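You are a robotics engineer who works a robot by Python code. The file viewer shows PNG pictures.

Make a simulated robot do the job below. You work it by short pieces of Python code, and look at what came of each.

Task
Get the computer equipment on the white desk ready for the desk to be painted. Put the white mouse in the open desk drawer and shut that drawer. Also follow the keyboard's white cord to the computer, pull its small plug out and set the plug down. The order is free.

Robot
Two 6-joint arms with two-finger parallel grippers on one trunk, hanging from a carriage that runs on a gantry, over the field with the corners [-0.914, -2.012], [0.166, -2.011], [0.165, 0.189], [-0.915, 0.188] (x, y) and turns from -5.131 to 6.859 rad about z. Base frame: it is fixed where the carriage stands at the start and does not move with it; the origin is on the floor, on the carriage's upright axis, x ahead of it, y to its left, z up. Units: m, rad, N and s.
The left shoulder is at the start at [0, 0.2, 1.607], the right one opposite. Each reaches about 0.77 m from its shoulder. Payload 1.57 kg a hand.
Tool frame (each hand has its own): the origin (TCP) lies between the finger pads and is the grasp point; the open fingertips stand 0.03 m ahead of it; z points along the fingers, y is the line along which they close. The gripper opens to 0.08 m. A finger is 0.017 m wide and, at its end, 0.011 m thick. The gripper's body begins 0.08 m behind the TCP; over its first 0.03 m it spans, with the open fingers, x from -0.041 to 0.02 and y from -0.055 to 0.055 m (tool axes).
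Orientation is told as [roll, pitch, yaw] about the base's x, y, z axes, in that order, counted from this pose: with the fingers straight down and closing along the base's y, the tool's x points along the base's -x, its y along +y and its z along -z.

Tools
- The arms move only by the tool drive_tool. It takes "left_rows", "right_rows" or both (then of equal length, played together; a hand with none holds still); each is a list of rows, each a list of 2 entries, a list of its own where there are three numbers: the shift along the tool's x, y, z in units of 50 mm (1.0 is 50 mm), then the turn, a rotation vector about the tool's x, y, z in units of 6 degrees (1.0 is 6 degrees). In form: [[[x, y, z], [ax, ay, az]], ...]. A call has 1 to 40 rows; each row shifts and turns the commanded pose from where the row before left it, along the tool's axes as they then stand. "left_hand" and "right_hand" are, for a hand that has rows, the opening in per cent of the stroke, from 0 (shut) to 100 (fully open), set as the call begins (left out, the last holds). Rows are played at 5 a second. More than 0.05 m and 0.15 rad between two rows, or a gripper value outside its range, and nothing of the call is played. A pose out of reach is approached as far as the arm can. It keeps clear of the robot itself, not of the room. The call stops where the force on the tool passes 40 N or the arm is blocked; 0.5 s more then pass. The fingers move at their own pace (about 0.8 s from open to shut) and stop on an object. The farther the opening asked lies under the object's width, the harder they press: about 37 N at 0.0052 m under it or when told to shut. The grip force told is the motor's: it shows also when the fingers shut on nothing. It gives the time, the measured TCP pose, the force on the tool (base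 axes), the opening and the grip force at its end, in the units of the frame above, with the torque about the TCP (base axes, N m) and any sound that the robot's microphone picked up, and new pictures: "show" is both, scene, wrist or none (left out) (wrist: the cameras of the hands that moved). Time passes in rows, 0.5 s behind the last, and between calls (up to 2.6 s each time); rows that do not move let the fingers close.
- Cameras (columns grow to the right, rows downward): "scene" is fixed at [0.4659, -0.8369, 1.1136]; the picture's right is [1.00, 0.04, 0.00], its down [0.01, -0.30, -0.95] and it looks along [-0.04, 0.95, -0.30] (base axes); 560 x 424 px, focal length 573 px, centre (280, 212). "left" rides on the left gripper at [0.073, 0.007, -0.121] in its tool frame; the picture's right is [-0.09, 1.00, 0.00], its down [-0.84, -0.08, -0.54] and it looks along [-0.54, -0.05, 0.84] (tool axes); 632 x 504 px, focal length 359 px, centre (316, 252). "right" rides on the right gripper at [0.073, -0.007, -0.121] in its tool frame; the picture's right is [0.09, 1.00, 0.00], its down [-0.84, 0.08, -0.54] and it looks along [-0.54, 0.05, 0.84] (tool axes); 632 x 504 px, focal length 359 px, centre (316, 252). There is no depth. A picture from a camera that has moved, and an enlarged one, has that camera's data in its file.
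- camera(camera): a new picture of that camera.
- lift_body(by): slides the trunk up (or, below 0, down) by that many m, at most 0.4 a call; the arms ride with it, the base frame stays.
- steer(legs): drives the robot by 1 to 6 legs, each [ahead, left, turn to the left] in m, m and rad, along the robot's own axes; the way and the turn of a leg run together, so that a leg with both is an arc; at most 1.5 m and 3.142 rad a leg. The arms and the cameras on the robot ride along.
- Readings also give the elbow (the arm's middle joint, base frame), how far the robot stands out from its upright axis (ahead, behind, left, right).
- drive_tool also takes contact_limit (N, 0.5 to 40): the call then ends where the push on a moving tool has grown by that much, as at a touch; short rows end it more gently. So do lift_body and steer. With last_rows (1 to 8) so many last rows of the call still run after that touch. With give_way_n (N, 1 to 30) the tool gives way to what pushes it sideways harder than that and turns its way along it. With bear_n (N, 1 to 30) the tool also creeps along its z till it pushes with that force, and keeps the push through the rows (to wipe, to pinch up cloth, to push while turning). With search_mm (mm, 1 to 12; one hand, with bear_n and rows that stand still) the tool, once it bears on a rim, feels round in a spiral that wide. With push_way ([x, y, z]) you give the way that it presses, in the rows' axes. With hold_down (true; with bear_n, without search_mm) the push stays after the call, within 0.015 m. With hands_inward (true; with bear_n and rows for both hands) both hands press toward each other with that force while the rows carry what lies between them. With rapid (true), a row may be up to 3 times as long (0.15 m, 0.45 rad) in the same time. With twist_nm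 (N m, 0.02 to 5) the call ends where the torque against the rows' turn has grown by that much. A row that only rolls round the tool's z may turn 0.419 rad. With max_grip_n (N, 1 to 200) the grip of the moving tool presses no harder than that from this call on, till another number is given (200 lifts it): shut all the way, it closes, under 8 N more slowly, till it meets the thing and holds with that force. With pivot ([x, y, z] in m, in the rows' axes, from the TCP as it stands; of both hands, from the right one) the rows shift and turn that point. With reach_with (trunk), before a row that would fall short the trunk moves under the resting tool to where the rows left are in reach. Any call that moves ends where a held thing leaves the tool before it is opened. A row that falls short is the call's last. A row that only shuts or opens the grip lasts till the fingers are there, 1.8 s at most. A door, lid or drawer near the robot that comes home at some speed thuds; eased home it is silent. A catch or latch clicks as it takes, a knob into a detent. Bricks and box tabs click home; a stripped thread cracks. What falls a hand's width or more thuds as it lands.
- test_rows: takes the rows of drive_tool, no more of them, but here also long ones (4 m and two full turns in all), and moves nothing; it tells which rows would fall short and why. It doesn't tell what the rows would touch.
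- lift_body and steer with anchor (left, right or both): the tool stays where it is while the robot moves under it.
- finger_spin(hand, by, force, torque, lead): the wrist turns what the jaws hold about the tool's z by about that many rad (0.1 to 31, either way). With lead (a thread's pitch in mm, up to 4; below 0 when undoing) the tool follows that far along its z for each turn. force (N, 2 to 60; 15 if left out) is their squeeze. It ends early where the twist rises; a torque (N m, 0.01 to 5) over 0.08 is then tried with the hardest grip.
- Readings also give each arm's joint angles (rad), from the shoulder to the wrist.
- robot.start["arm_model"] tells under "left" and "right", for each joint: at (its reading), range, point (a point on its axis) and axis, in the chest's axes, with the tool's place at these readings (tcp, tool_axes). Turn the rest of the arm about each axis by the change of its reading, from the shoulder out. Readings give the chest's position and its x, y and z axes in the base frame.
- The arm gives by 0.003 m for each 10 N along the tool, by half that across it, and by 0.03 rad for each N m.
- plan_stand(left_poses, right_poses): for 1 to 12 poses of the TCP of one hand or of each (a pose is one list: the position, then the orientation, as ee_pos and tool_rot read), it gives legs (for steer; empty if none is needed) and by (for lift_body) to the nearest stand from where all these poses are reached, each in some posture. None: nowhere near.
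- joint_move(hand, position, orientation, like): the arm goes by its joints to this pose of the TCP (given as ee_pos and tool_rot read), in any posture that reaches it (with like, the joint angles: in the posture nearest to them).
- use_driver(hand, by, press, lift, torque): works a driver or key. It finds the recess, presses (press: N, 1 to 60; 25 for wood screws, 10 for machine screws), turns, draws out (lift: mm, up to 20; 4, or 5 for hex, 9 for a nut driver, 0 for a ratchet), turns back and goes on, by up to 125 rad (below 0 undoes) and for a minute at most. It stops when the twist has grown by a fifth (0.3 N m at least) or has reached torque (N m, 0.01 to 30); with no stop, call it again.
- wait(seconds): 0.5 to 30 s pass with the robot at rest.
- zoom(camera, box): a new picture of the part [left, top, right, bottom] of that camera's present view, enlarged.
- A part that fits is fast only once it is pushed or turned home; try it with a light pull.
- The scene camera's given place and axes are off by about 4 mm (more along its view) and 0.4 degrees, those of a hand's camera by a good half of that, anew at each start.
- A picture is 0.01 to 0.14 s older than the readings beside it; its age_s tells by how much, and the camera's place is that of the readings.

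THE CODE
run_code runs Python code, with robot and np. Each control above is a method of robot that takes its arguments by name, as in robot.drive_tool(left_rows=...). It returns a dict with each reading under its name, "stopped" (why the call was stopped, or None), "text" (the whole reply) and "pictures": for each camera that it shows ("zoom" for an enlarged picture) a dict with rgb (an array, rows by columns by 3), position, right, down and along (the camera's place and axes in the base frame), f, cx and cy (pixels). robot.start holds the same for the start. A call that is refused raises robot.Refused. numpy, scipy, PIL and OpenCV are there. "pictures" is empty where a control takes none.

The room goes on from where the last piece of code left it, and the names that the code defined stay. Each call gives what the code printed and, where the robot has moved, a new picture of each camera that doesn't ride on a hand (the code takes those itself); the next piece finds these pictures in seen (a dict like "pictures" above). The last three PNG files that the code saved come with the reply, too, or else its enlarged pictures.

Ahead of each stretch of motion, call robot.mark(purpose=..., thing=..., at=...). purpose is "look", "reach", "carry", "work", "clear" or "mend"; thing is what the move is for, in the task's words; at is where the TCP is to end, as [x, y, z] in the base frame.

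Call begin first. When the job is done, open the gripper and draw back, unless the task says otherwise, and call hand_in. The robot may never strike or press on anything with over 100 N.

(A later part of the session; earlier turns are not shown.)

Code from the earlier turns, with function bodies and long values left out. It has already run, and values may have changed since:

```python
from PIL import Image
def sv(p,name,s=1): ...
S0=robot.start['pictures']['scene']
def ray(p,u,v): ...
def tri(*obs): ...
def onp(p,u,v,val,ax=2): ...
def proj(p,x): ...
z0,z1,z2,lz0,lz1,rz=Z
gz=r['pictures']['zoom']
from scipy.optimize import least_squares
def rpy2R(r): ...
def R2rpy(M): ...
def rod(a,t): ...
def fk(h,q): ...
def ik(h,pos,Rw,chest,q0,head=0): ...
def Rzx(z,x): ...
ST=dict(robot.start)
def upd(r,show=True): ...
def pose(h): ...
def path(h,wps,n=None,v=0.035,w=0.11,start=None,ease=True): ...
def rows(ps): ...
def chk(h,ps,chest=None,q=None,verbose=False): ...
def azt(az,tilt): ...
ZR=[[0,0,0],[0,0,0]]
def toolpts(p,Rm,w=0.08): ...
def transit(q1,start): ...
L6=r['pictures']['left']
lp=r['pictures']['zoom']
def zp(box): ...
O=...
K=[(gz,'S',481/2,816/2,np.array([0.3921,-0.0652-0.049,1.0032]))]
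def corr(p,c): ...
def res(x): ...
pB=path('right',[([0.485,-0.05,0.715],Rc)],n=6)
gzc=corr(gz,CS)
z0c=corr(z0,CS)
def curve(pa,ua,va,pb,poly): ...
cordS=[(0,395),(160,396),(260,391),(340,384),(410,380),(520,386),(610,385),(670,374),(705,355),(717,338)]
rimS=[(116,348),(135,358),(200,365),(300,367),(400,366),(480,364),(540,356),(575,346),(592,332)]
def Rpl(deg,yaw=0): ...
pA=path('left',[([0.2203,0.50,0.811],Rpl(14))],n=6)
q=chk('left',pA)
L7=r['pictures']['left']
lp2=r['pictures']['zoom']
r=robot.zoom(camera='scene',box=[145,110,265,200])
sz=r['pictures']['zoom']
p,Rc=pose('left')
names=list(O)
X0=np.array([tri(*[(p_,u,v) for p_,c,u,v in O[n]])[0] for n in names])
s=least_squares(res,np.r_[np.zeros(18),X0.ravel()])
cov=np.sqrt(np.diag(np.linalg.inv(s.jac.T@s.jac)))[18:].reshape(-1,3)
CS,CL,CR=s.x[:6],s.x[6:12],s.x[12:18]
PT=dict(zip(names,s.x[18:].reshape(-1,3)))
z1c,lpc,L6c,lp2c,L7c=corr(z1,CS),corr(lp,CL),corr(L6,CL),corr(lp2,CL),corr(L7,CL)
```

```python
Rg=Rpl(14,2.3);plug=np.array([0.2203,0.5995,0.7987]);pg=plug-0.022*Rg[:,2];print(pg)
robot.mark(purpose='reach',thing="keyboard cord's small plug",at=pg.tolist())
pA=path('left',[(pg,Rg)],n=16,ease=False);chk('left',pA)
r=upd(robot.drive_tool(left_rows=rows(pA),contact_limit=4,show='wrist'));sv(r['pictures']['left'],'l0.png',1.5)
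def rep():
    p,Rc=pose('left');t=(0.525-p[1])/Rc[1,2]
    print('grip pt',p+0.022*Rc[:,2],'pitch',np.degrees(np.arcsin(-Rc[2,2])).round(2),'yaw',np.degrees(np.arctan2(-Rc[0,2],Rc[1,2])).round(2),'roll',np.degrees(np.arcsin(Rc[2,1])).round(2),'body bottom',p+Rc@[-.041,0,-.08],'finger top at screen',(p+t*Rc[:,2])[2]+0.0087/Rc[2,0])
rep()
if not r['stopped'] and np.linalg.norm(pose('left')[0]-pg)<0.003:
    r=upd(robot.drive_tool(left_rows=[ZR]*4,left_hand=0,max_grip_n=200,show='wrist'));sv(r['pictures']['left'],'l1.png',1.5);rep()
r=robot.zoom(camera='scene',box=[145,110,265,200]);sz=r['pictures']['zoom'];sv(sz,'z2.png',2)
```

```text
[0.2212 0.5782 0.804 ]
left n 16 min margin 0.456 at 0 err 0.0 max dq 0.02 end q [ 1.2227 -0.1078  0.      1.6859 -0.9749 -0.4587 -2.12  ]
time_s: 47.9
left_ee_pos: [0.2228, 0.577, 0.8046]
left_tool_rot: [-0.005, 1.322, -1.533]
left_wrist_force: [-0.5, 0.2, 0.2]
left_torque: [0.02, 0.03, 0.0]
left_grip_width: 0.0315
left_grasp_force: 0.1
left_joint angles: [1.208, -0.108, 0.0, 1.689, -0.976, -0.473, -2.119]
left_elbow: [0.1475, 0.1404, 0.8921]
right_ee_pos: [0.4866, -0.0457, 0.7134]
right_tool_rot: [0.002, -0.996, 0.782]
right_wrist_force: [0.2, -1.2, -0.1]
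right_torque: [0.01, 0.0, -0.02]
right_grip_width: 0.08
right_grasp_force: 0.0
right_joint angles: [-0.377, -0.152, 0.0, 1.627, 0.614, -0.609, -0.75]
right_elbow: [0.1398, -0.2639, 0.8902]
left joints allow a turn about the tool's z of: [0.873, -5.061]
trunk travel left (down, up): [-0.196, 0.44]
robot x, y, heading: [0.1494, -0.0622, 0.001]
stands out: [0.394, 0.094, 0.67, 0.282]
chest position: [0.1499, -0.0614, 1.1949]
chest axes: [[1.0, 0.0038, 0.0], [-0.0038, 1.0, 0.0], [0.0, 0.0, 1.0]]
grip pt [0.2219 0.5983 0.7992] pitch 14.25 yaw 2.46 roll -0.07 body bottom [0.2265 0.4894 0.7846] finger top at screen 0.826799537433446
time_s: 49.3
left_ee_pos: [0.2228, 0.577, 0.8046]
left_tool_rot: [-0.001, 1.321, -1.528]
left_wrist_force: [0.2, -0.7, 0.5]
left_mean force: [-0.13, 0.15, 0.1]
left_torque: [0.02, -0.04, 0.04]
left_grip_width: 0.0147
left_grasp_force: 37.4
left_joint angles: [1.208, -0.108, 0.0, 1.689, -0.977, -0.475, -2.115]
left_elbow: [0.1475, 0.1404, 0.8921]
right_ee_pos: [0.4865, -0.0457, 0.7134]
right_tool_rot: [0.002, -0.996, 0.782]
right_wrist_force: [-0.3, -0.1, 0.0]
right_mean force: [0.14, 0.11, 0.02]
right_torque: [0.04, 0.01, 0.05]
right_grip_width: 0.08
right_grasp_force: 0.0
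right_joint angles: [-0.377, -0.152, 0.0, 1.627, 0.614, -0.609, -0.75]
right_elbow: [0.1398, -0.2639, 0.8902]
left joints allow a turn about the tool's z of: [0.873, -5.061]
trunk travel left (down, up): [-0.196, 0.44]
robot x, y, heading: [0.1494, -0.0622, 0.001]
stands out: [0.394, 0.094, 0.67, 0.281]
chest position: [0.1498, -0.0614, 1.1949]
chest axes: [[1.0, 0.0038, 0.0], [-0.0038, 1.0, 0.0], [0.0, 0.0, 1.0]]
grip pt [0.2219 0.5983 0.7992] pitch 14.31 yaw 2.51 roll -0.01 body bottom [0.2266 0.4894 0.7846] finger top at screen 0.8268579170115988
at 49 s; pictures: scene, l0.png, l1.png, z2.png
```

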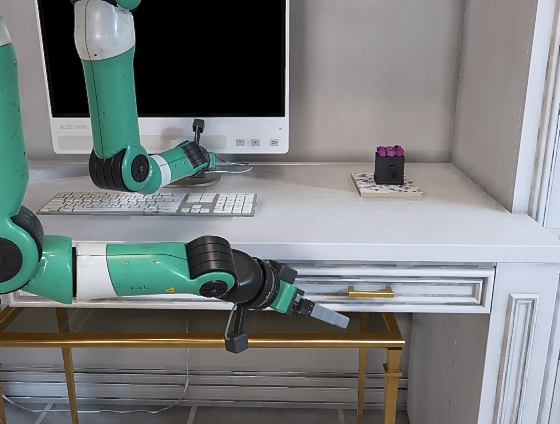

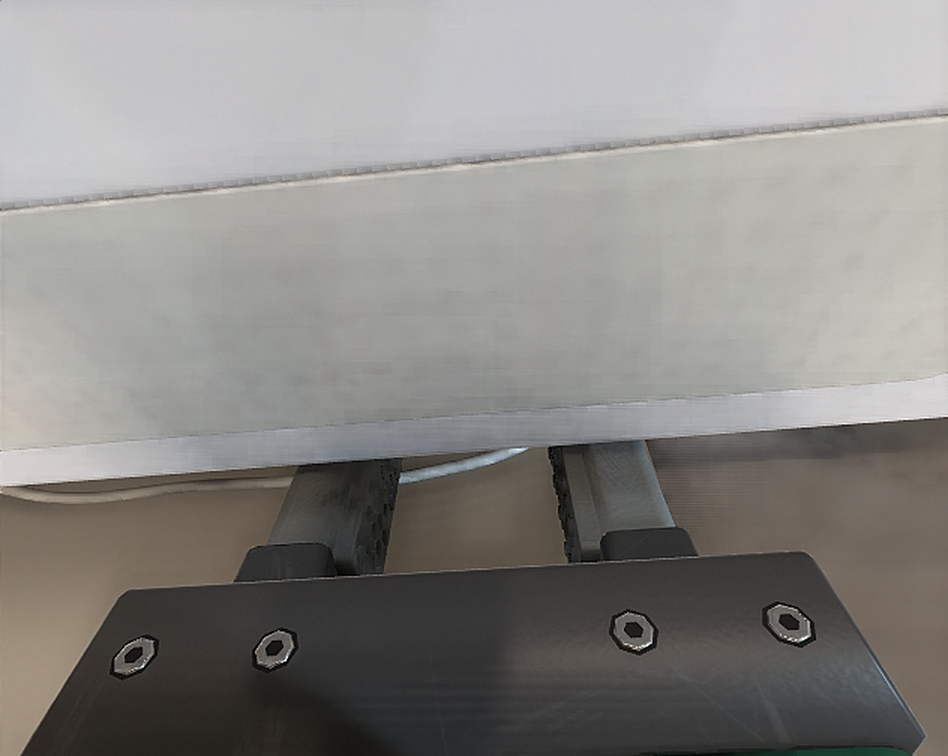

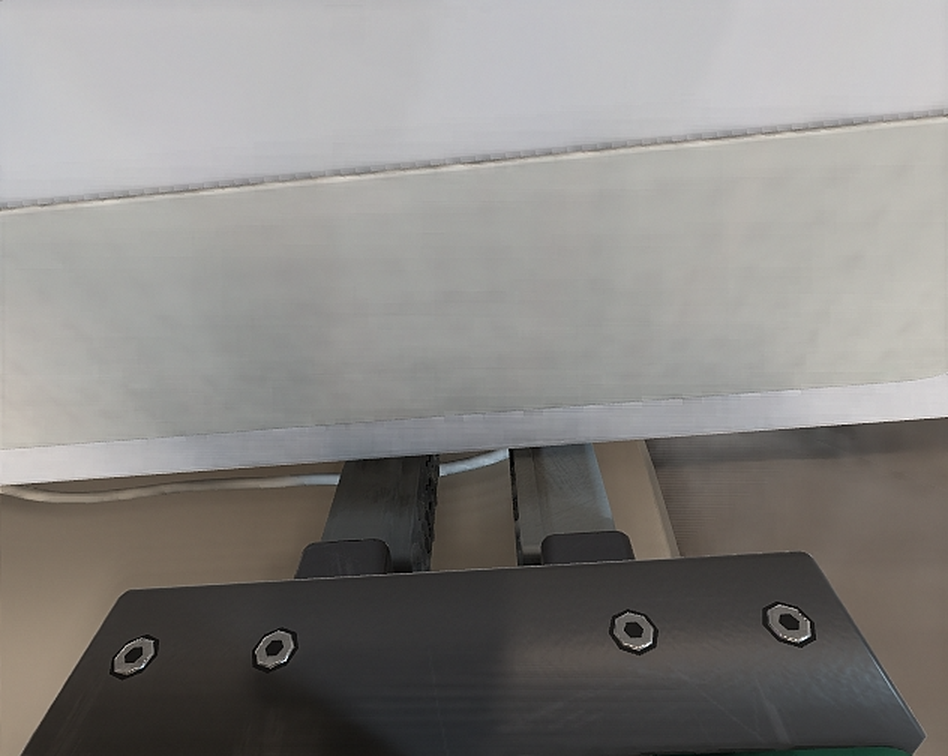

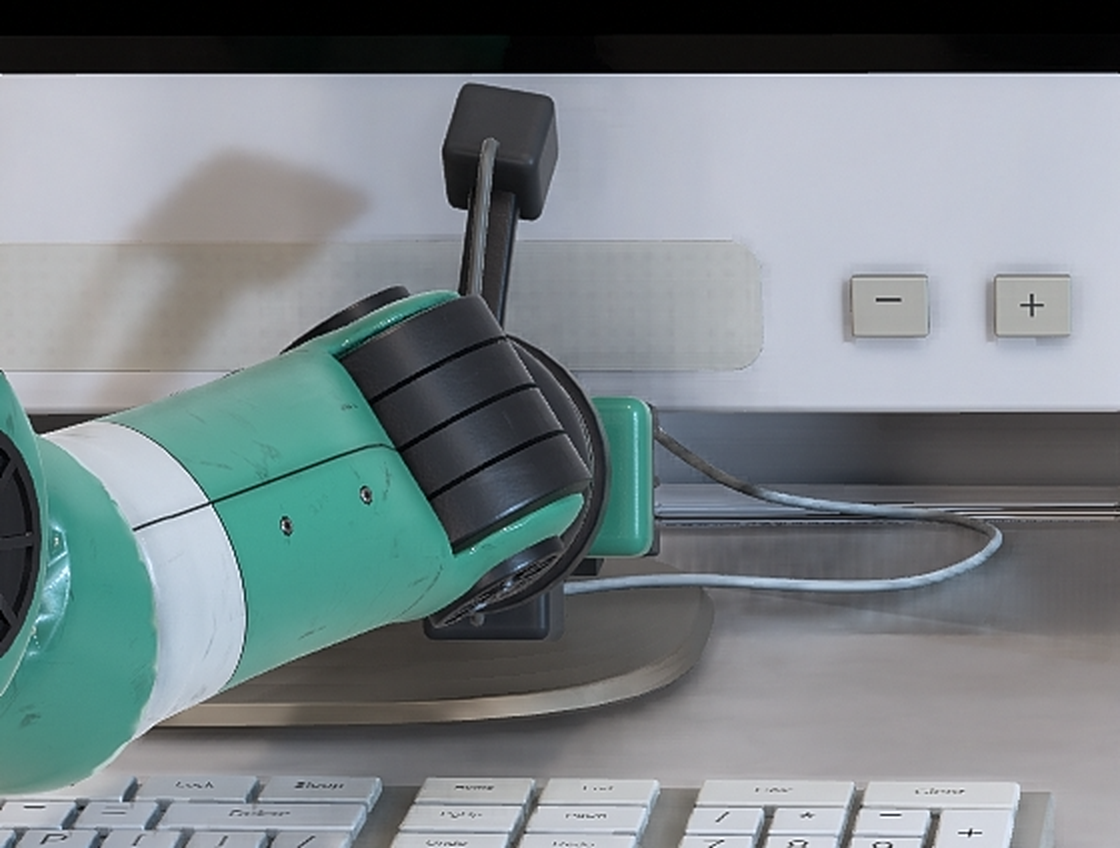

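```python
p,Rc=pose('left');G0=p+0.022*Rc[:,2];Rgrip=Rc.copy()
robot.mark(purpose='work',thing="keyboard cord's small plug",at=(p+[0,0,0.015]).tolist())
r=upd(robot.drive_tool(left_rows=rows(path('left',[(p+[0,0,0.009],Rc)],n=5,ease=False)),contact_limit=30,show='wrist'));sv(r['pictures']['left'],'l0.png',1.5);rep()
r=robot.zoom(camera='scene',box=[175,130,265,198]);sz=r['pictures']['zoom'];sv(sz,'z2.png',2)
```

```text
time_s: 50.7
left_ee_pos: [0.2232, 0.5774, 0.8128]
left_tool_rot: [-0.003, 1.321, -1.532]
left_wrist_force: [-0.2, -0.1, -0.1]
left_torque: [0.02, -0.01, 0.0]
left_grip_width: 0.0147
left_grasp_force: 36.6
left_joint angles: [1.21, -0.108, 0.0, 1.721, -0.925, -0.492, -2.175]
left_elbow: [0.1475, 0.1404, 0.8921]
right_ee_pos: [0.4866, -0.0457, 0.7134]
right_tool_rot: [0.002, -0.996, 0.782]
right_wrist_force: [0.8, 0.5, -0.5]
right_torque: [0.0, -0.02, -0.01]
right_grip_width: 0.08
right_grasp_force: 0.1
right_joint angles: [-0.377, -0.152, 0.0, 1.627, 0.614, -0.609, -0.75]
right_elbow: [0.1398, -0.2639, 0.8902]
left joints allow a turn about the tool's z of: [0.873, -5.061]
trunk travel left (down, up): [-0.196, 0.44]
robot x, y, heading: [0.1494, -0.0622, 0.001]
stands out: [0.394, 0.094, 0.67, 0.281]
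chest position: [0.1499, -0.0614, 1.1949]
chest axes: [[1.0, 0.0038, 0.0], [-0.0038, 1.0, 0.0], [0.0, 0.0, 1.0]]
heard: pop
grip pt [0.2223 0.5987 0.8074] pitch 14.31 yaw 2.4 roll -0.04 body bottom [0.2268 0.4898 0.7928] finger top at screen 0.8351588970818734
at 51 s; pictures: scene, l0.png, z2.png
```

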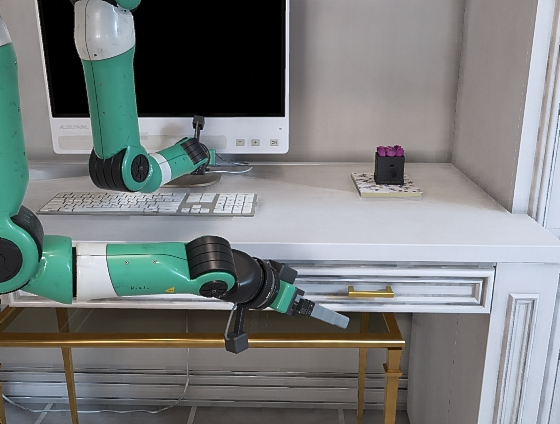

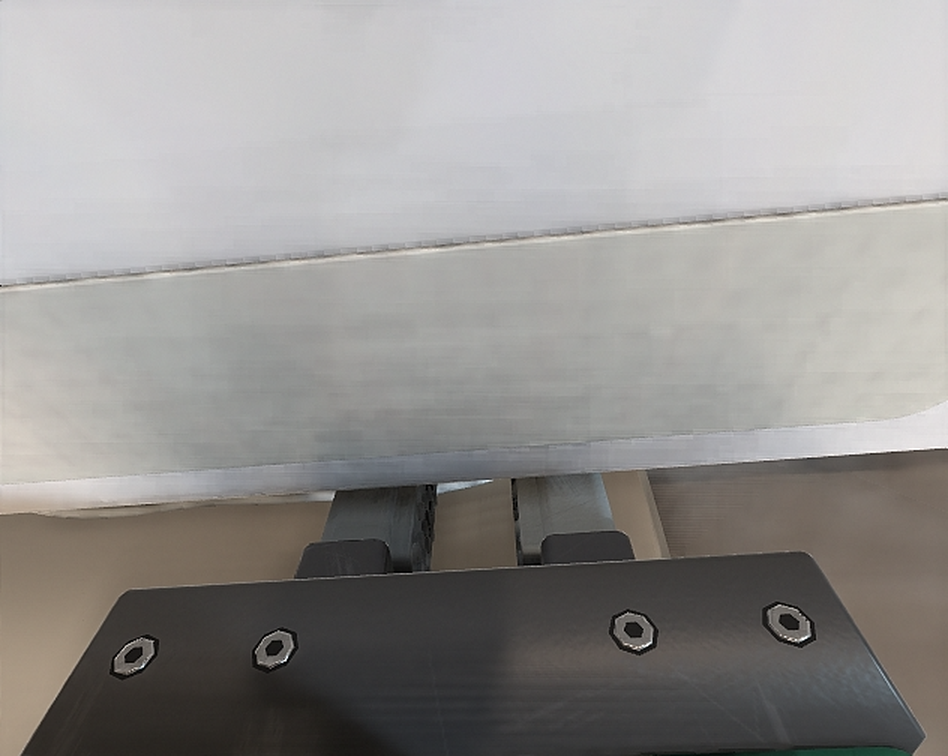

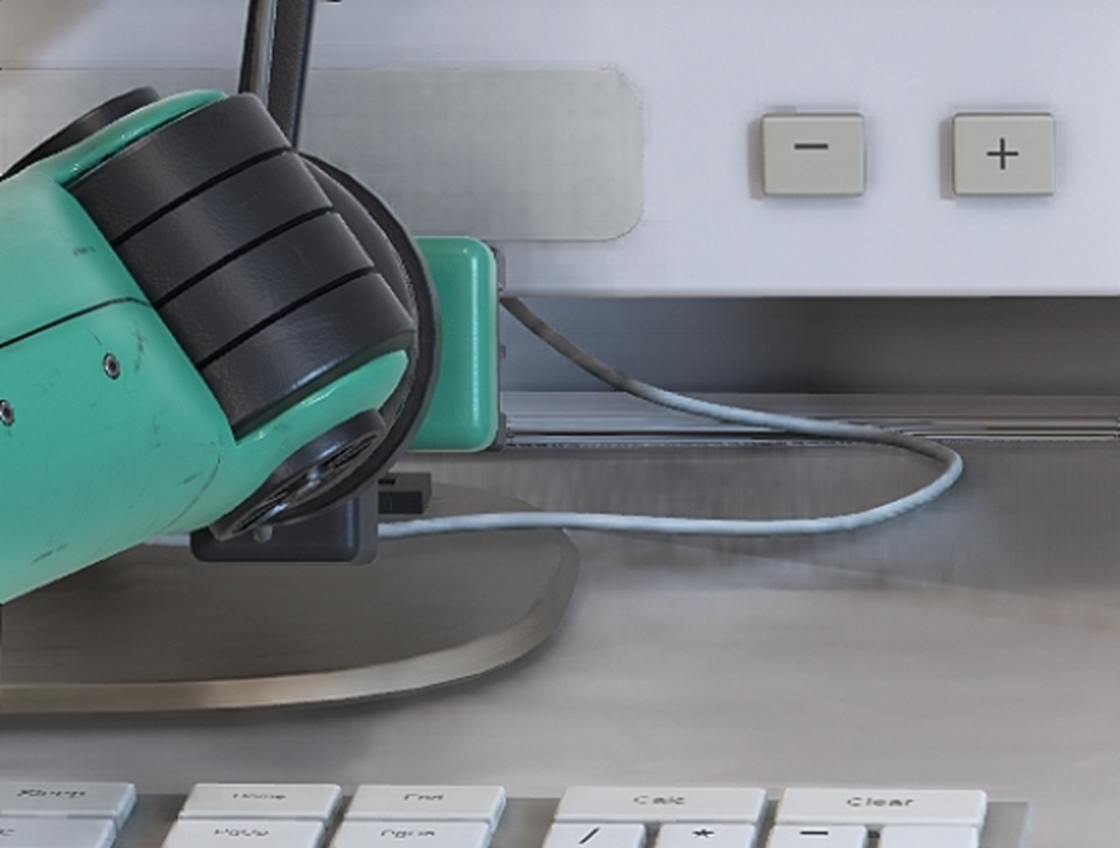

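```python
r=robot.zoom(camera='scene',box=[194,158,218,176]);sz=r['pictures']['zoom'];Image.fromarray(np.clip(sz['rgb']*1.8,0,255).astype('uint8')).save('z2.png')
szc=corr(sz,CS)
print([proj(szc,[x,0.5995,z]) for x in(0.214,0.226) for z in(0.784,0.788,0.793)])
```

```text
[array([214.9255, 237.7829]), array([213.9386, 213.5339]), array([212.7029, 183.1684]), array([288.8988, 238.347 ]), array([287.9704, 214.0921]), array([286.808 , 183.7194])]
at 51 s; pictures: z2.png
```

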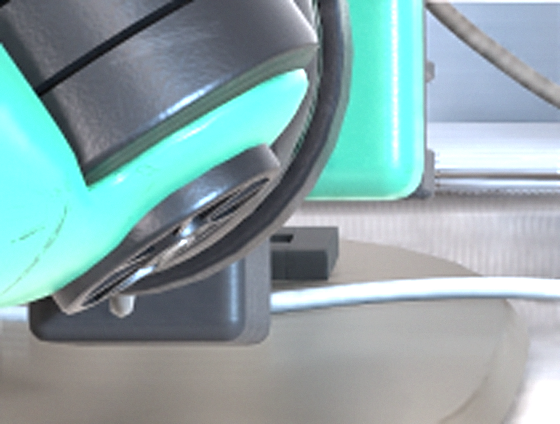

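```python
ch=np.array(ST['chest position']);qL=np.array(ST['left_joint angles'])
def G(g,pit,yaw):
    Rm=Rpl(pit,yaw);return (np.array(g)-0.022*Rm[:,2],Rm)
for gp in ([0.33,0.47,0.79],[0.37,0.47,0.79]):
  for pit in (40,45,50,55):
    for yaw in (-10,-25,-33):
        pp,Rm=G(gp,pit,yaw);q,e,m=ik('left',pp,Rm,ch,[.9,-.2,0,1.9,-.3,-.9,-2.8]);print(gp,pit,yaw,q,round(m,3),'cam ymax',toolpts(pp,Rm)['cam'][:,1].max().round(3))
```

```text
[0.33, 0.47, 0.79] 40 -10 [ 0.7795 -0.187   0.      2.1442 -0.4899 -1.2276 -2.5363] -0.268 cam ymax 0.442
[0.33, 0.47, 0.79] 40 -25 [ 1.0127 -0.2479  0.      2.1963 -0.1057 -1.0819 -3.0132] -0.122 cam ymax 0.447
[0.33, 0.47, 0.79] 40 -33 [ 1.1522 -0.2462  0.      2.195   0.136  -1.0862 -3.3069] -0.305 cam ymax 0.451
[0.33, 0.47, 0.79] 45 -10 [ 0.818  -0.1315  0.      2.162  -0.4071 -1.3522 -2.6158] -0.392 cam ymax 0.456
[0.33, 0.47, 0.79] 45 -25 [ 1.0214 -0.1834  0.      2.2104 -0.0844 -1.2461 -3.0344] -0.286 cam ymax 0.461
[0.33, 0.47, 0.79] 45 -33 [ 1.141  -0.182   0.      2.2092  0.1087 -1.2491 -3.2798] -0.289 cam ymax 0.463
[0.33, 0.47, 0.79] 50 -10 [ 0.8553 -0.0701  0.      2.165  -0.339  -1.4771 -2.6773] -0.517 cam ymax 0.471
[0.33, 0.47, 0.79] 50 -25 [ 1.0295 -0.1131  0.      2.2091 -0.0684 -1.4011 -3.0494] -0.441 cam ymax 0.474
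[0.33, 0.47, 0.79] 50 -33 [ 1.1305 -0.112   0.      2.2079  0.0882 -1.4032 -3.2605] -0.443 cam ymax 0.476
[0.33, 0.47, 0.79] 55 -10 [ 0.8909 -0.0047  0.      2.1532 -0.2815 -1.5979 -2.7238] -0.638 cam ymax 0.485
[0.33, 0.47, 0.79] 55 -25 [ 1.0371 -0.0395  0.      2.1923 -0.0558 -1.5444 -3.0602] -0.584 cam ymax 0.488
[0.33, 0.47, 0.79] 55 -33 [ 1.1207 -0.0386  0.      2.1913  0.0721 -1.5458 -3.2466] -0.586 cam ymax 0.488
[0.37, 0.47, 0.79] 40 -10 [ 0.6606 -0.0873  0.      2.0481 -0.5653 -1.2861 -2.4383] -0.326 cam ymax 0.442
[0.37, 0.47, 0.79] 40 -25 [ 0.8527 -0.167   0.      2.1259 -0.2393 -1.1177 -2.8511] -0.158 cam ymax 0.447
[0.37, 0.47, 0.79] 40 -33 [ 0.9764 -0.1803  0.      2.138  -0.016  -1.0854 -3.1222] -0.125 cam ymax 0.451
[0.37, 0.47, 0.79] 45 -10 [ 0.7    -0.0368  0.      2.064  -0.4787 -1.3946 -2.517 ] -0.435 cam ymax 0.456
[0.37, 0.47, 0.79] 45 -25 [ 0.8705 -0.1054  0.      2.1361 -0.1945 -1.2685 -2.8941] -0.309 cam ymax 0.461
[0.37, 0.47, 0.79] 45 -33 [ 0.9776 -0.1166  0.      2.1473 -0.0129 -1.2455 -3.1252] -0.286 cam ymax 0.463
[0.37, 0.47, 0.79] 50 -10 [ 0.7391  0.0192  0.      2.0654 -0.4045 -1.5041 -2.5792] -0.544 cam ymax 0.471
[0.37, 0.47, 0.79] 50 -25 [ 0.8876 -0.0384  0.      2.1309 -0.1598 -1.4116 -2.9253] -0.452 cam ymax 0.474
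[0.37, 0.47, 0.79] 50 -33 [ 0.9788 -0.0477  0.      2.141  -0.0105 -1.3954 -3.1274] -0.435 cam ymax 0.476
[0.37, 0.47, 0.79] 55 -10 [ 0.7772  0.079   0.      2.0522 -0.3396 -1.6107 -2.6273] -0.651 cam ymax 0.485
[0.37, 0.47, 0.79] 55 -25 [ 0.9037  0.0318  0.      2.1104 -0.1316 -1.5442 -2.9479] -0.584 cam ymax 0.488
[0.37, 0.47, 0.79] 55 -33 [ 0.9798  0.0242  0.      2.1194 -0.0086 -1.5329 -3.1289] -0.573 cam ymax 0.488
at 51 s; pictures: none, as the robot has not moved
```

```python
W=[G([0.252,0.593,0.809],12.5,1.5),G([0.292,0.568,0.807],13.5,-2),G([0.315,0.53,0.802],20,-9),G([0.335,0.48,0.799],32,-19)]
pC=path('left',W,n=16);chk('left',pC)
for pp,Rm in pC:
    ys=lambda x:0.525+(x-0.222)*0.04
    g=pp+0.022*Rm[:,2];fp=pp+np.array([[.0087,y,z] for y in(-.022,.022) for z in np.linspace(-.068,.03,99)])@Rm.T;u=fp[fp[:,1]>ys(fp[:,0])]
    tp=toolpts(pp,Rm);bp=np.r_[tp['body'],tp['cam']]
    print(g,'finger top under screen',u[:,2].max().round(4) if len(u) else None,'body-screen',(ys(bp[:,0])-bp[:,1]).min().round(3),'body low',tp['body'][:,2].min().round(3))
t=robot.test_rows(left_rows=rows(pC))['text'];print(t);assert 'every row' in t
robot.mark(purpose='carry',thing="keyboard cord's small plug",at=(pC[-1][0]-[0,0,0.01]).tolist())
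r=upd(robot.drive_tool(left_rows=rows(pC),contact_limit=6,show='wrist'));L8=r['pictures']['left'];sv(L8,'l0.png',1.5);rep()
r=robot.zoom(camera='left',box=[240,130,400,258]); lp3=r['pictures']['zoom'];sv(lp3,'z0.png',1.5)
r=robot.zoom(camera='scene',box=[160,110,290,208]);sz=r['pictures']['zoom'];sv(sz,'z2.png',2)
```

```text
left n 16 min margin 0.045 at 16 err 0.0 max dq 0.1 end q [ 0.8864 -0.2729  0.      2.1355 -0.3777 -0.9149 -2.712 ]
[0.2223 0.5987 0.8074] finger top under screen 0.8351 body-screen 0.02 body low 0.793
[0.2278 0.5982 0.8078] finger top under screen 0.8348 body-screen 0.021 body low 0.793
[0.2393 0.5963 0.8085] finger top under screen 0.8339 body-screen 0.024 body low 0.792
[0.2538 0.5924 0.809 ] finger top under screen 0.8324 body-screen 0.028 body low 0.791
[0.2684 0.5858 0.8088] finger top under screen 0.8304 body-screen 0.035 body low 0.79
[0.2822 0.5767 0.808 ] finger top under screen 0.828 body-screen 0.043 body low 0.79
[0.2928 0.5671 0.8069] finger top under screen 0.8257 body-screen 0.051 body low 0.791
[0.3008 0.5566 0.8055] finger top under screen 0.8227 body-screen 0.058 body low 0.793
[0.3075 0.5451 0.8038] finger top under screen 0.8188 body-screen 0.066 body low 0.794
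[0.3131 0.534  0.8024] finger top under screen 0.8149 body-screen 0.073 body low 0.797
[0.3178 0.5241 0.8015] finger top under screen 0.8107 body-screen 0.079 body low 0.8
[0.3223 0.5146 0.8008] finger top under screen 0.806 body-screen 0.084 body low 0.804
[0.3263 0.5055 0.8002] finger top under screen None body-screen 0.089 body low 0.807
[0.3298 0.4968 0.7996] finger top under screen None body-screen 0.092 body low 0.81
[0.3327 0.4885 0.7992] finger top under screen None body-screen 0.094 body low 0.814
[0.3344 0.4826 0.799 ] finger top under screen None body-screen 0.095 body low 0.817
[0.335 0.48  0.799] finger top under screen None body-screen 0.095 body low 0.818
every row is in reach
time_s: 58.0
left_ee_pos: [0.3275, 0.4644, 0.8106]
left_tool_rot: [0.007, 1.019, -1.901]
left_wrist_force: [-0.3, 0.5, -0.8]
left_torque: [0.04, 0.0, 0.01]
left_grip_width: 0.0147
left_grasp_force: 36.6
left_joint angles: [0.895, -0.276, 0.0, 2.128, -0.363, -0.892, -2.723]
left_elbow: [0.1148, 0.0985, 0.8961]
right_ee_pos: [0.4866, -0.0458, 0.7134]
right_tool_rot: [0.002, -0.996, 0.782]
right_wrist_force: [-0.2, 0.6, -0.2]
right_torque: [0.01, 0.01, 0.0]
right_grip_width: 0.08
right_grasp_force: 0.0
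right_joint angles: [-0.377, -0.152, 0.0, 1.627, 0.614, -0.609, -0.75]
right_elbow: [0.1398, -0.2639, 0.8902]
left joints allow a turn about the tool's z of: [0.175, -5.585]
trunk travel left (down, up): [-0.196, 0.44]
robot x, y, heading: [0.1494, -0.0622, 0.001]
stands out: [0.394, 0.099, 0.558, 0.282]
chest position: [0.1498, -0.0614, 1.1949]
chest axes: [[1.0, 0.0038, 0.0], [-0.0038, 1.0, 0.0], [0.0, 0.0, 1.0]]
grip pt [0.3337 0.4821 0.7991] pitch 31.61 yaw -19.39 roll 0.21 body bottom [0.2979 0.3798 0.8176] finger top at screen 0.7812703185426255
at 58 s; pictures: scene, l0.png, z0.png, z2.png
```

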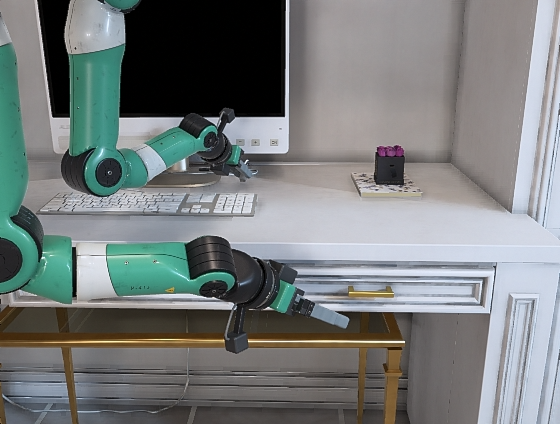

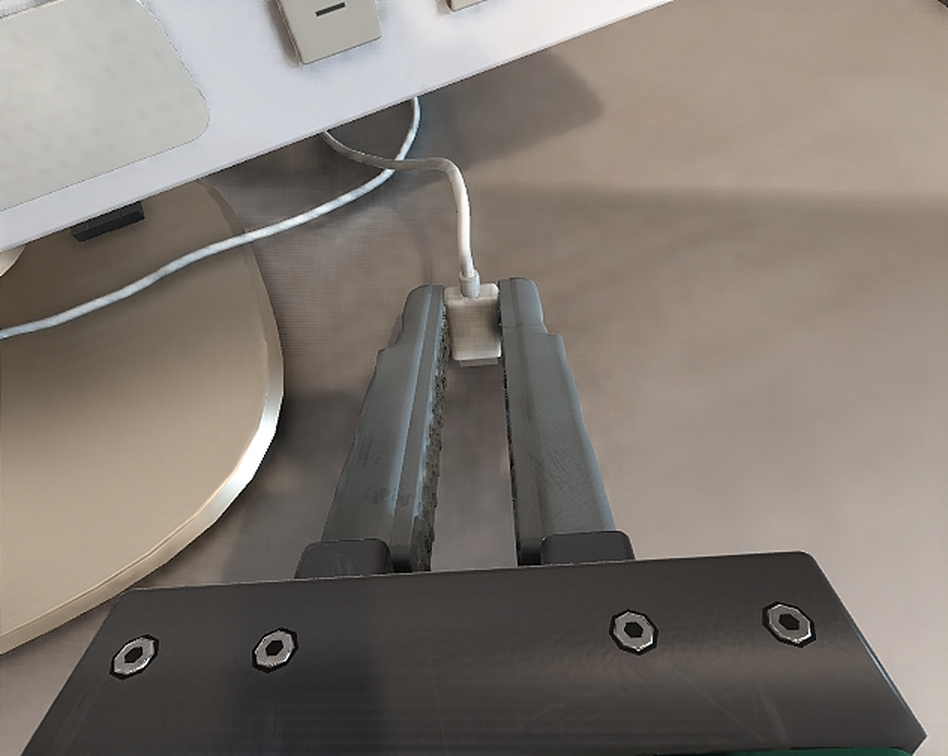

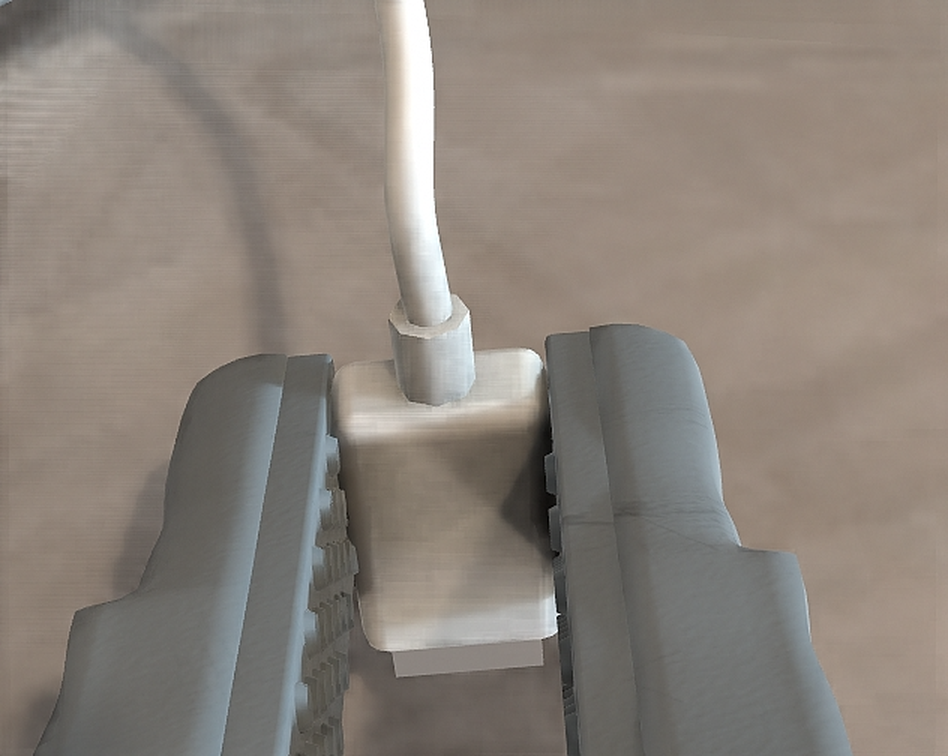

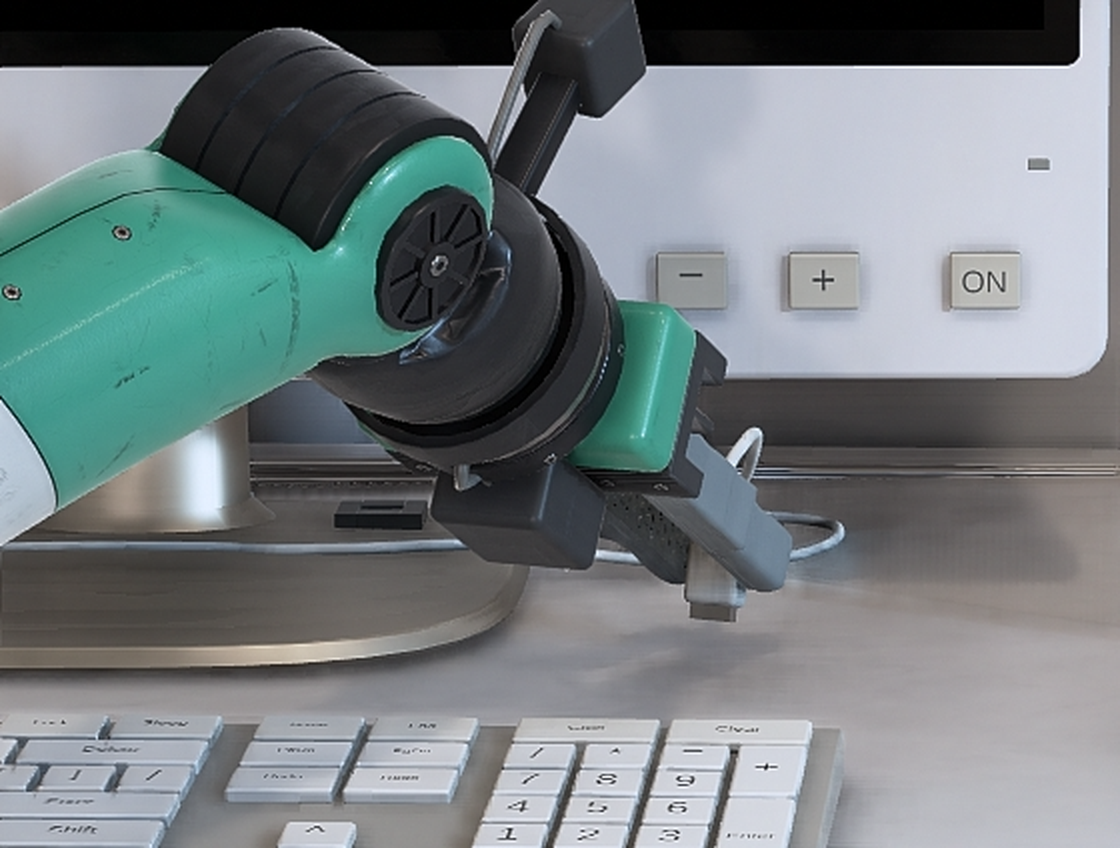

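```python
p,Rc=pose('left');g=p+0.022*Rc[:,2]
robot.mark(purpose='carry',thing="keyboard cord's small plug",at=(p-[0,0,0.011]).tolist())
pD=path('left',[G(g-[0,0,0.013],33.5,-19.4)],n=6,ease=False);chk('left',pD)
r=upd(robot.drive_tool(left_rows=rows(pD),contact_limit=2),False);print(r['stopped'],ST['left_wrist_force']);rep()
p,Rc=pose('left')
pE=path('left',[(p-0.022*Rc[:,2]+[0,0,0.012],Rpl(28,-20)),([0.315,0.405,0.865],Rpl(12,-25))],n=7);chk('left',pE)
t=robot.test_rows(left_rows=rows(pE))['text'];print(t)
print([toolpts(*x)['body'][:,2].min().round(3) for x in pE])
assert 'every row' in t and (p+0.022*Rc[:,2])[2]<0.7925
robot.mark(purpose='clear',thing="keyboard cord's small plug",at=pE[-1][0].tolist())
r=upd(robot.drive_tool(left_rows=[ZR]*2+rows(pE),left_hand=70,show='wrist'));L9=r['pictures']['left'];sv(L9,'l0.png',1.5)
r=robot.zoom(camera='scene',box=[160,110,290,208]);sz=r['pictures']['zoom'];sv(sz,'z2.png',2)
```

```text
left n 6 min margin 0.06 at 6 err 0.0 max dq 0.01 end q [ 0.9117 -0.2637  0.      2.0963 -0.3411 -0.8999 -2.7437]
stopped in row 6 (left hand): the force on the tool changed by as much as was asked; the commanded pose now lies on the row's line, as far along as the tool got [-0.5, -0.3, 0.7]
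grip pt [0.3331 0.4799 0.7896] pitch 33.11 yaw -19.29 roll -0.09 body bottom [0.2974 0.3781 0.8109] finger top at screen 0.7688116430727302
left n 7 min margin 0.056 at 0 err 0.0 max dq 0.12 end q [ 0.7494 -0.5816  0.      2.2448 -0.9002 -0.4869 -2.2184]
every row is in reach
[np.float64(0.811), np.float64(0.816), np.float64(0.825), np.float64(0.833), np.float64(0.839), np.float64(0.842), np.float64(0.842), np.float64(0.842)]
time_s: 62.7
left_ee_pos: [0.3152, 0.405, 0.8643]
left_tool_rot: [0.005, 1.358, -2.004]
left_wrist_force: [-0.2, 0.0, 0.2]
left_torque: [-0.01, 0.01, -0.03]
left_grip_width: 0.0558
left_grasp_force: 0.0
left_joint angles: [0.735, -0.572, 0.0, 2.236, -0.908, -0.497, -2.208]
left_elbow: [0.0461, 0.0481, 0.9219]
right_ee_pos: [0.4866, -0.0458, 0.7134]
right_tool_rot: [0.002, -0.996, 0.782]
right_wrist_force: [0.7, -0.2, 0.0]
right_torque: [-0.02, -0.01, 0.0]
right_grip_width: 0.08
right_grasp_force: 0.0
right_joint angles: [-0.377, -0.152, 0.0, 1.627, 0.614, -0.609, -0.75]
right_elbow: [0.1398, -0.2639, 0.8902]
left joints allow a turn about the tool's z of: [0.698, -5.236]
trunk travel left (down, up): [-0.196, 0.44]
robot x, y, heading: [0.1494, -0.0622, 0.001]
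stands out: [0.394, 0.17, 0.511, 0.282]
chest position: [0.1498, -0.0614, 1.1949]
chest axes: [[1.0, 0.0038, 0.0], [-0.0038, 1.0, 0.0], [0.0, 0.0, 1.0]]
at 63 s; pictures: scene, l0.png, z2.png
```

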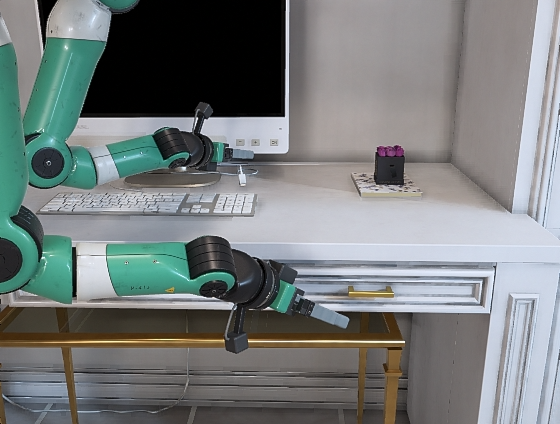

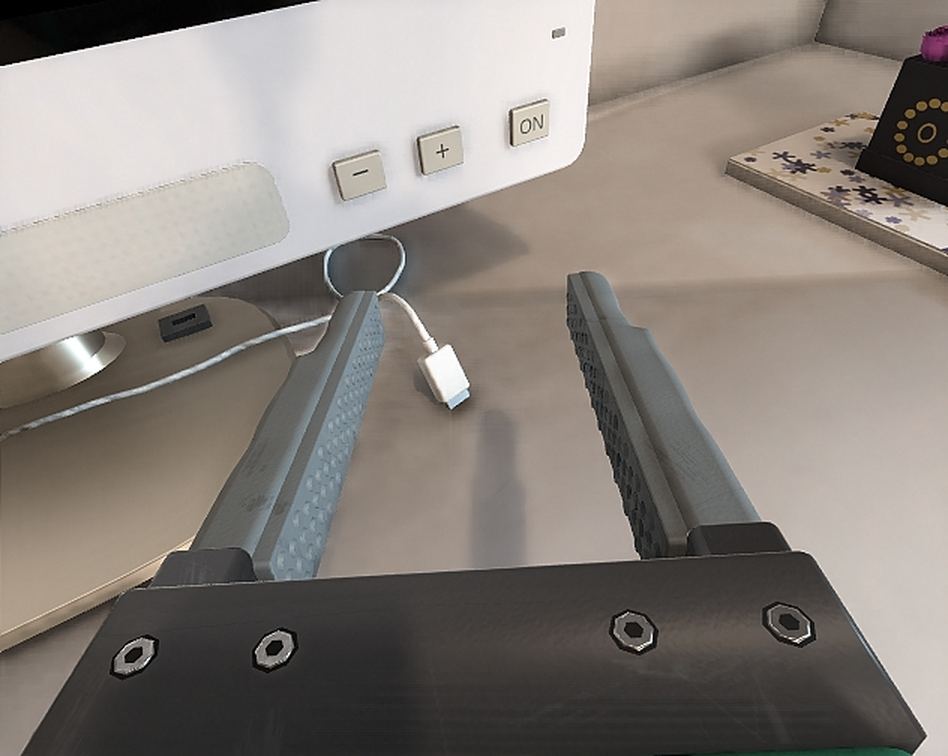

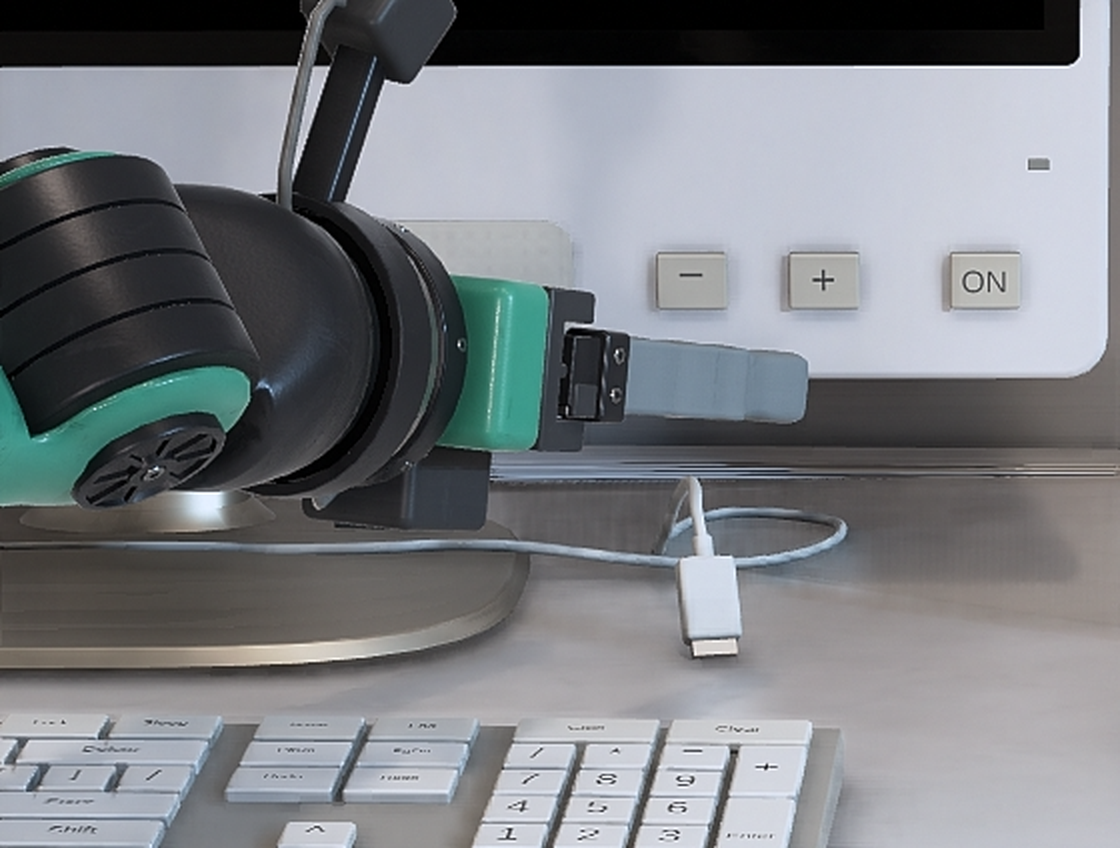

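```python
print('tip',tri((corr(L9,CL),460/1.5,403/1.5),(corr(sz,CS),716/2,655/2)),'back',tri((corr(L9,CL),434/1.5,352/1.5),(corr(sz,CS),706/2,558/2)))
a0=robot.zoom(camera='left',box=[240,180,360,290])['pictures']['zoom']
r=upd(robot.wait(seconds=1.5),False)
a1=robot.zoom(camera='left',box=[240,180,360,290])['pictures']['zoom']
Image.fromarray(np.hstack([a0['rgb'],a1['rgb']])).save('z0.png')
S1=robot.camera(camera='scene')['pictures']['scene']
Image.fromarray(((S0['rgb'].astype(int)+S1['rgb'])//2).astype('uint8')).resize((1120,848),Image.LANCZOS).save('z1.png')
d2=robot.zoom(camera='scene',box=[80,240,410,340])['pictures']['zoom'];sv(d2,'z2.png',2)
```

```text
tip (array([0.3323, 0.4741, 0.7715]), [0.0, 0.0]) back (array([0.3285, 0.4882, 0.7955]), [0.0002, 0.0002])
at 64 s; pictures: scene, z0.png, z1.png, z2.png
```

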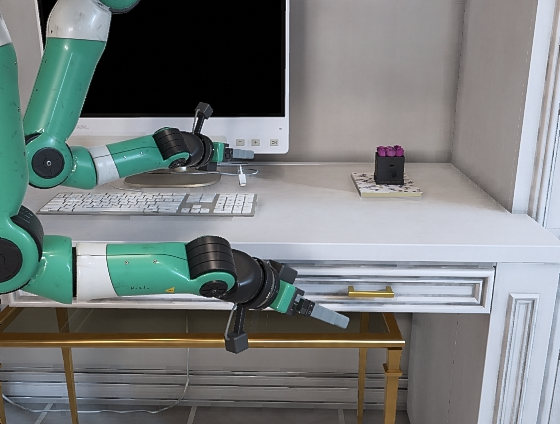

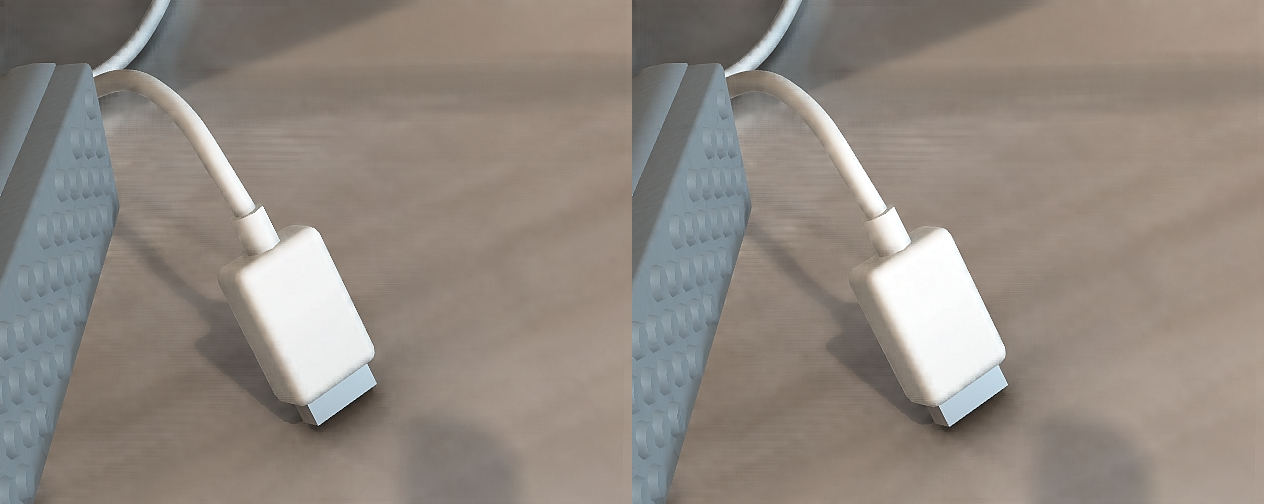

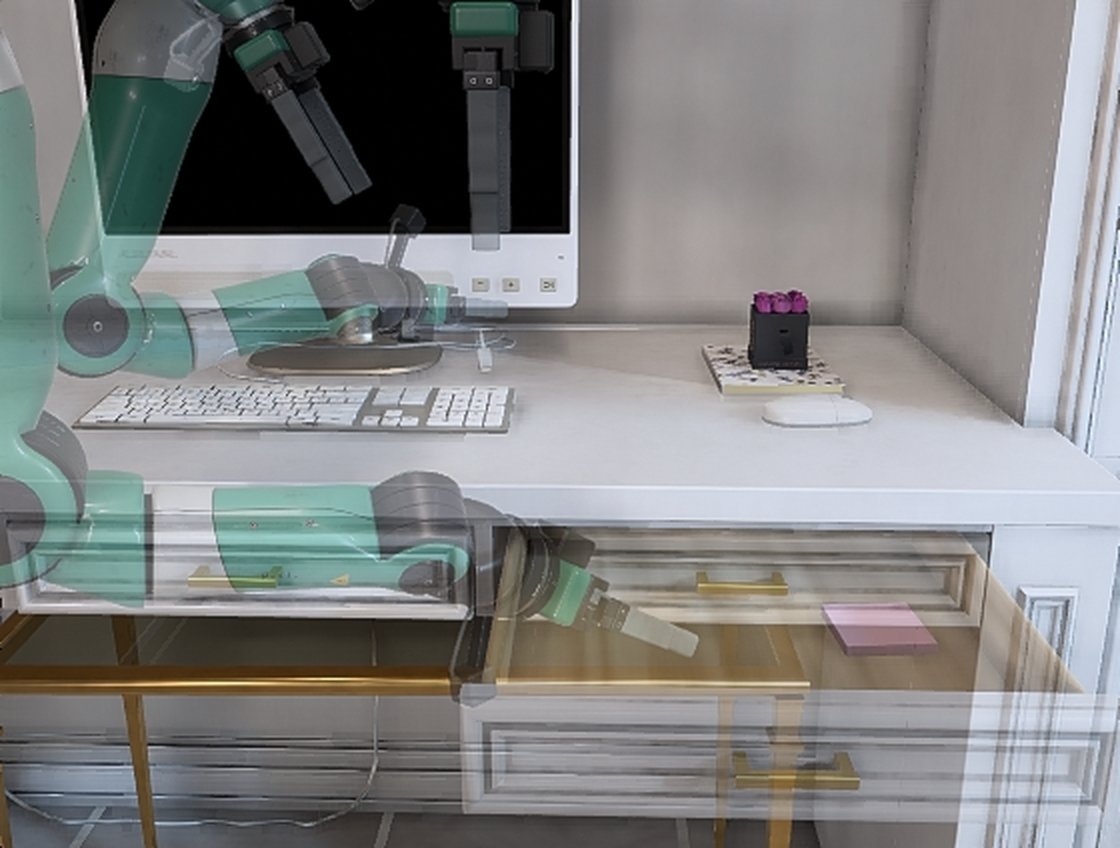

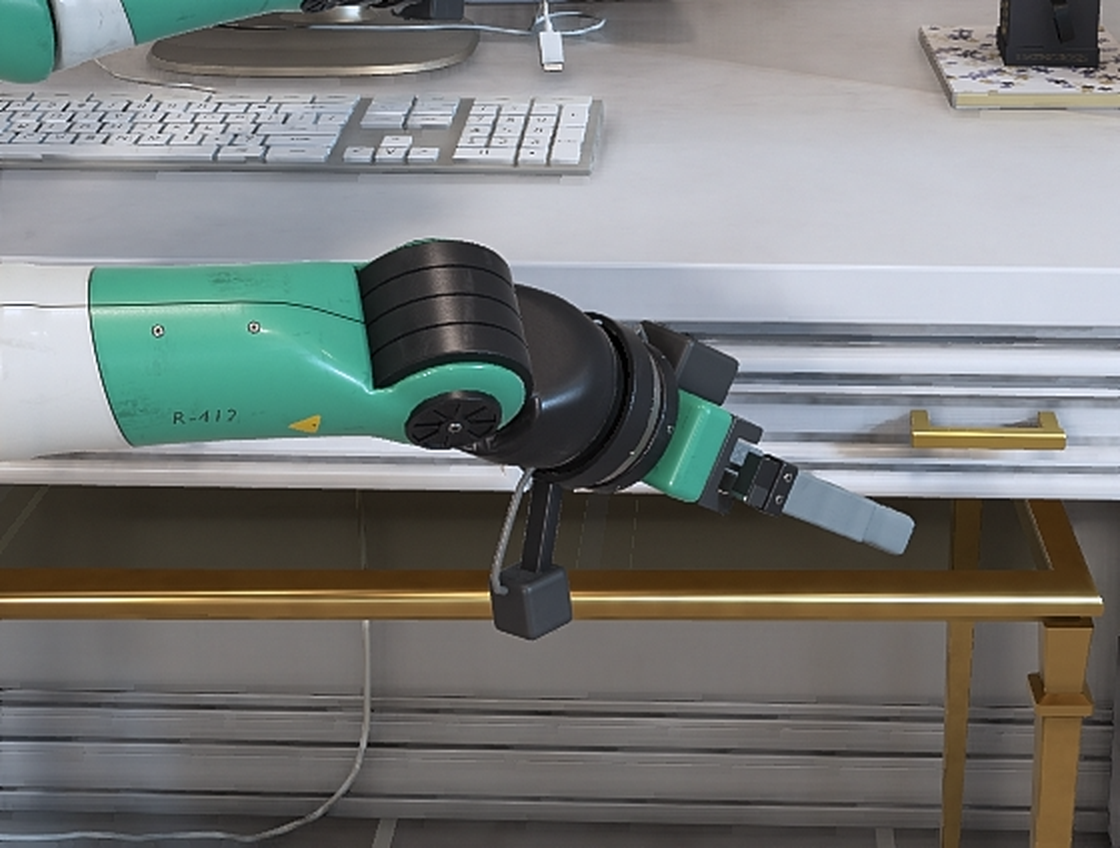

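```python
lzp=corr(zp([0,230,280,424]),CS);rzp=corr(zp([180,230,520,370]),CS)
lzp=corr(robot.zoom(camera='scene',box=[0,230,280,424])['pictures']['zoom'],CS)
print('left handle',onp(lzp,465/2,326/2,0.678),'bottom',onp(lzp,465/2,383/2,0.641),'desk edge',onp(lzp,465/2,116/2,0.7695))
print('right handle',onp(rzp,630/2,431/2,0.678),'bottom',onp(rzp,630/2,479/2,0.641),'desk edge',onp(rzp,630/2,255/2,0.7695))
```

```text
left handle [0.1448 0.0716 0.678 ] bottom [0.136  0.0899 0.641 ] desk edge [0.1467 0.0903 0.7695]
right handle [0.5897 0.0524 0.678 ] bottom [0.5936 0.0707 0.641 ] desk edge [0.5872 0.0674 0.7695]
at 64 s; pictures: 087_zoom.png
```

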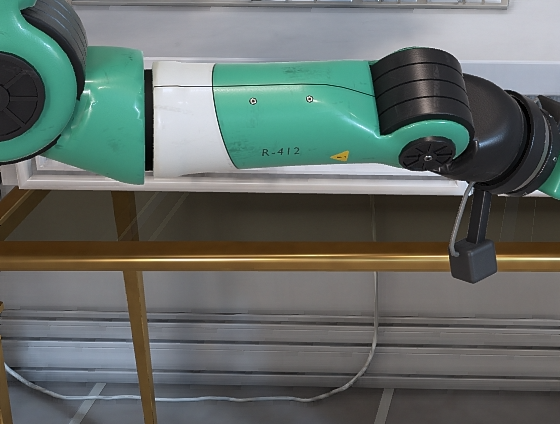

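```python
zz=robot.zoom(camera='scene',box=[180,230,520,370])['pictures']['zoom'];sv(zz,'z1.png',2);rzp=corr(zz,CS)
print('right handle',onp(rzp,630/2,431/2,0.678),'bottom',onp(rzp,630/2,479/2,0.641),'desk edge',onp(rzp,630/2,255/2,0.7695))
```

```text
right handle [0.5919 0.0708 0.678 ] bottom [0.5958 0.0887 0.641 ] desk edge [0.5899 0.0903 0.7695]
at 64 s; pictures: z1.png
```

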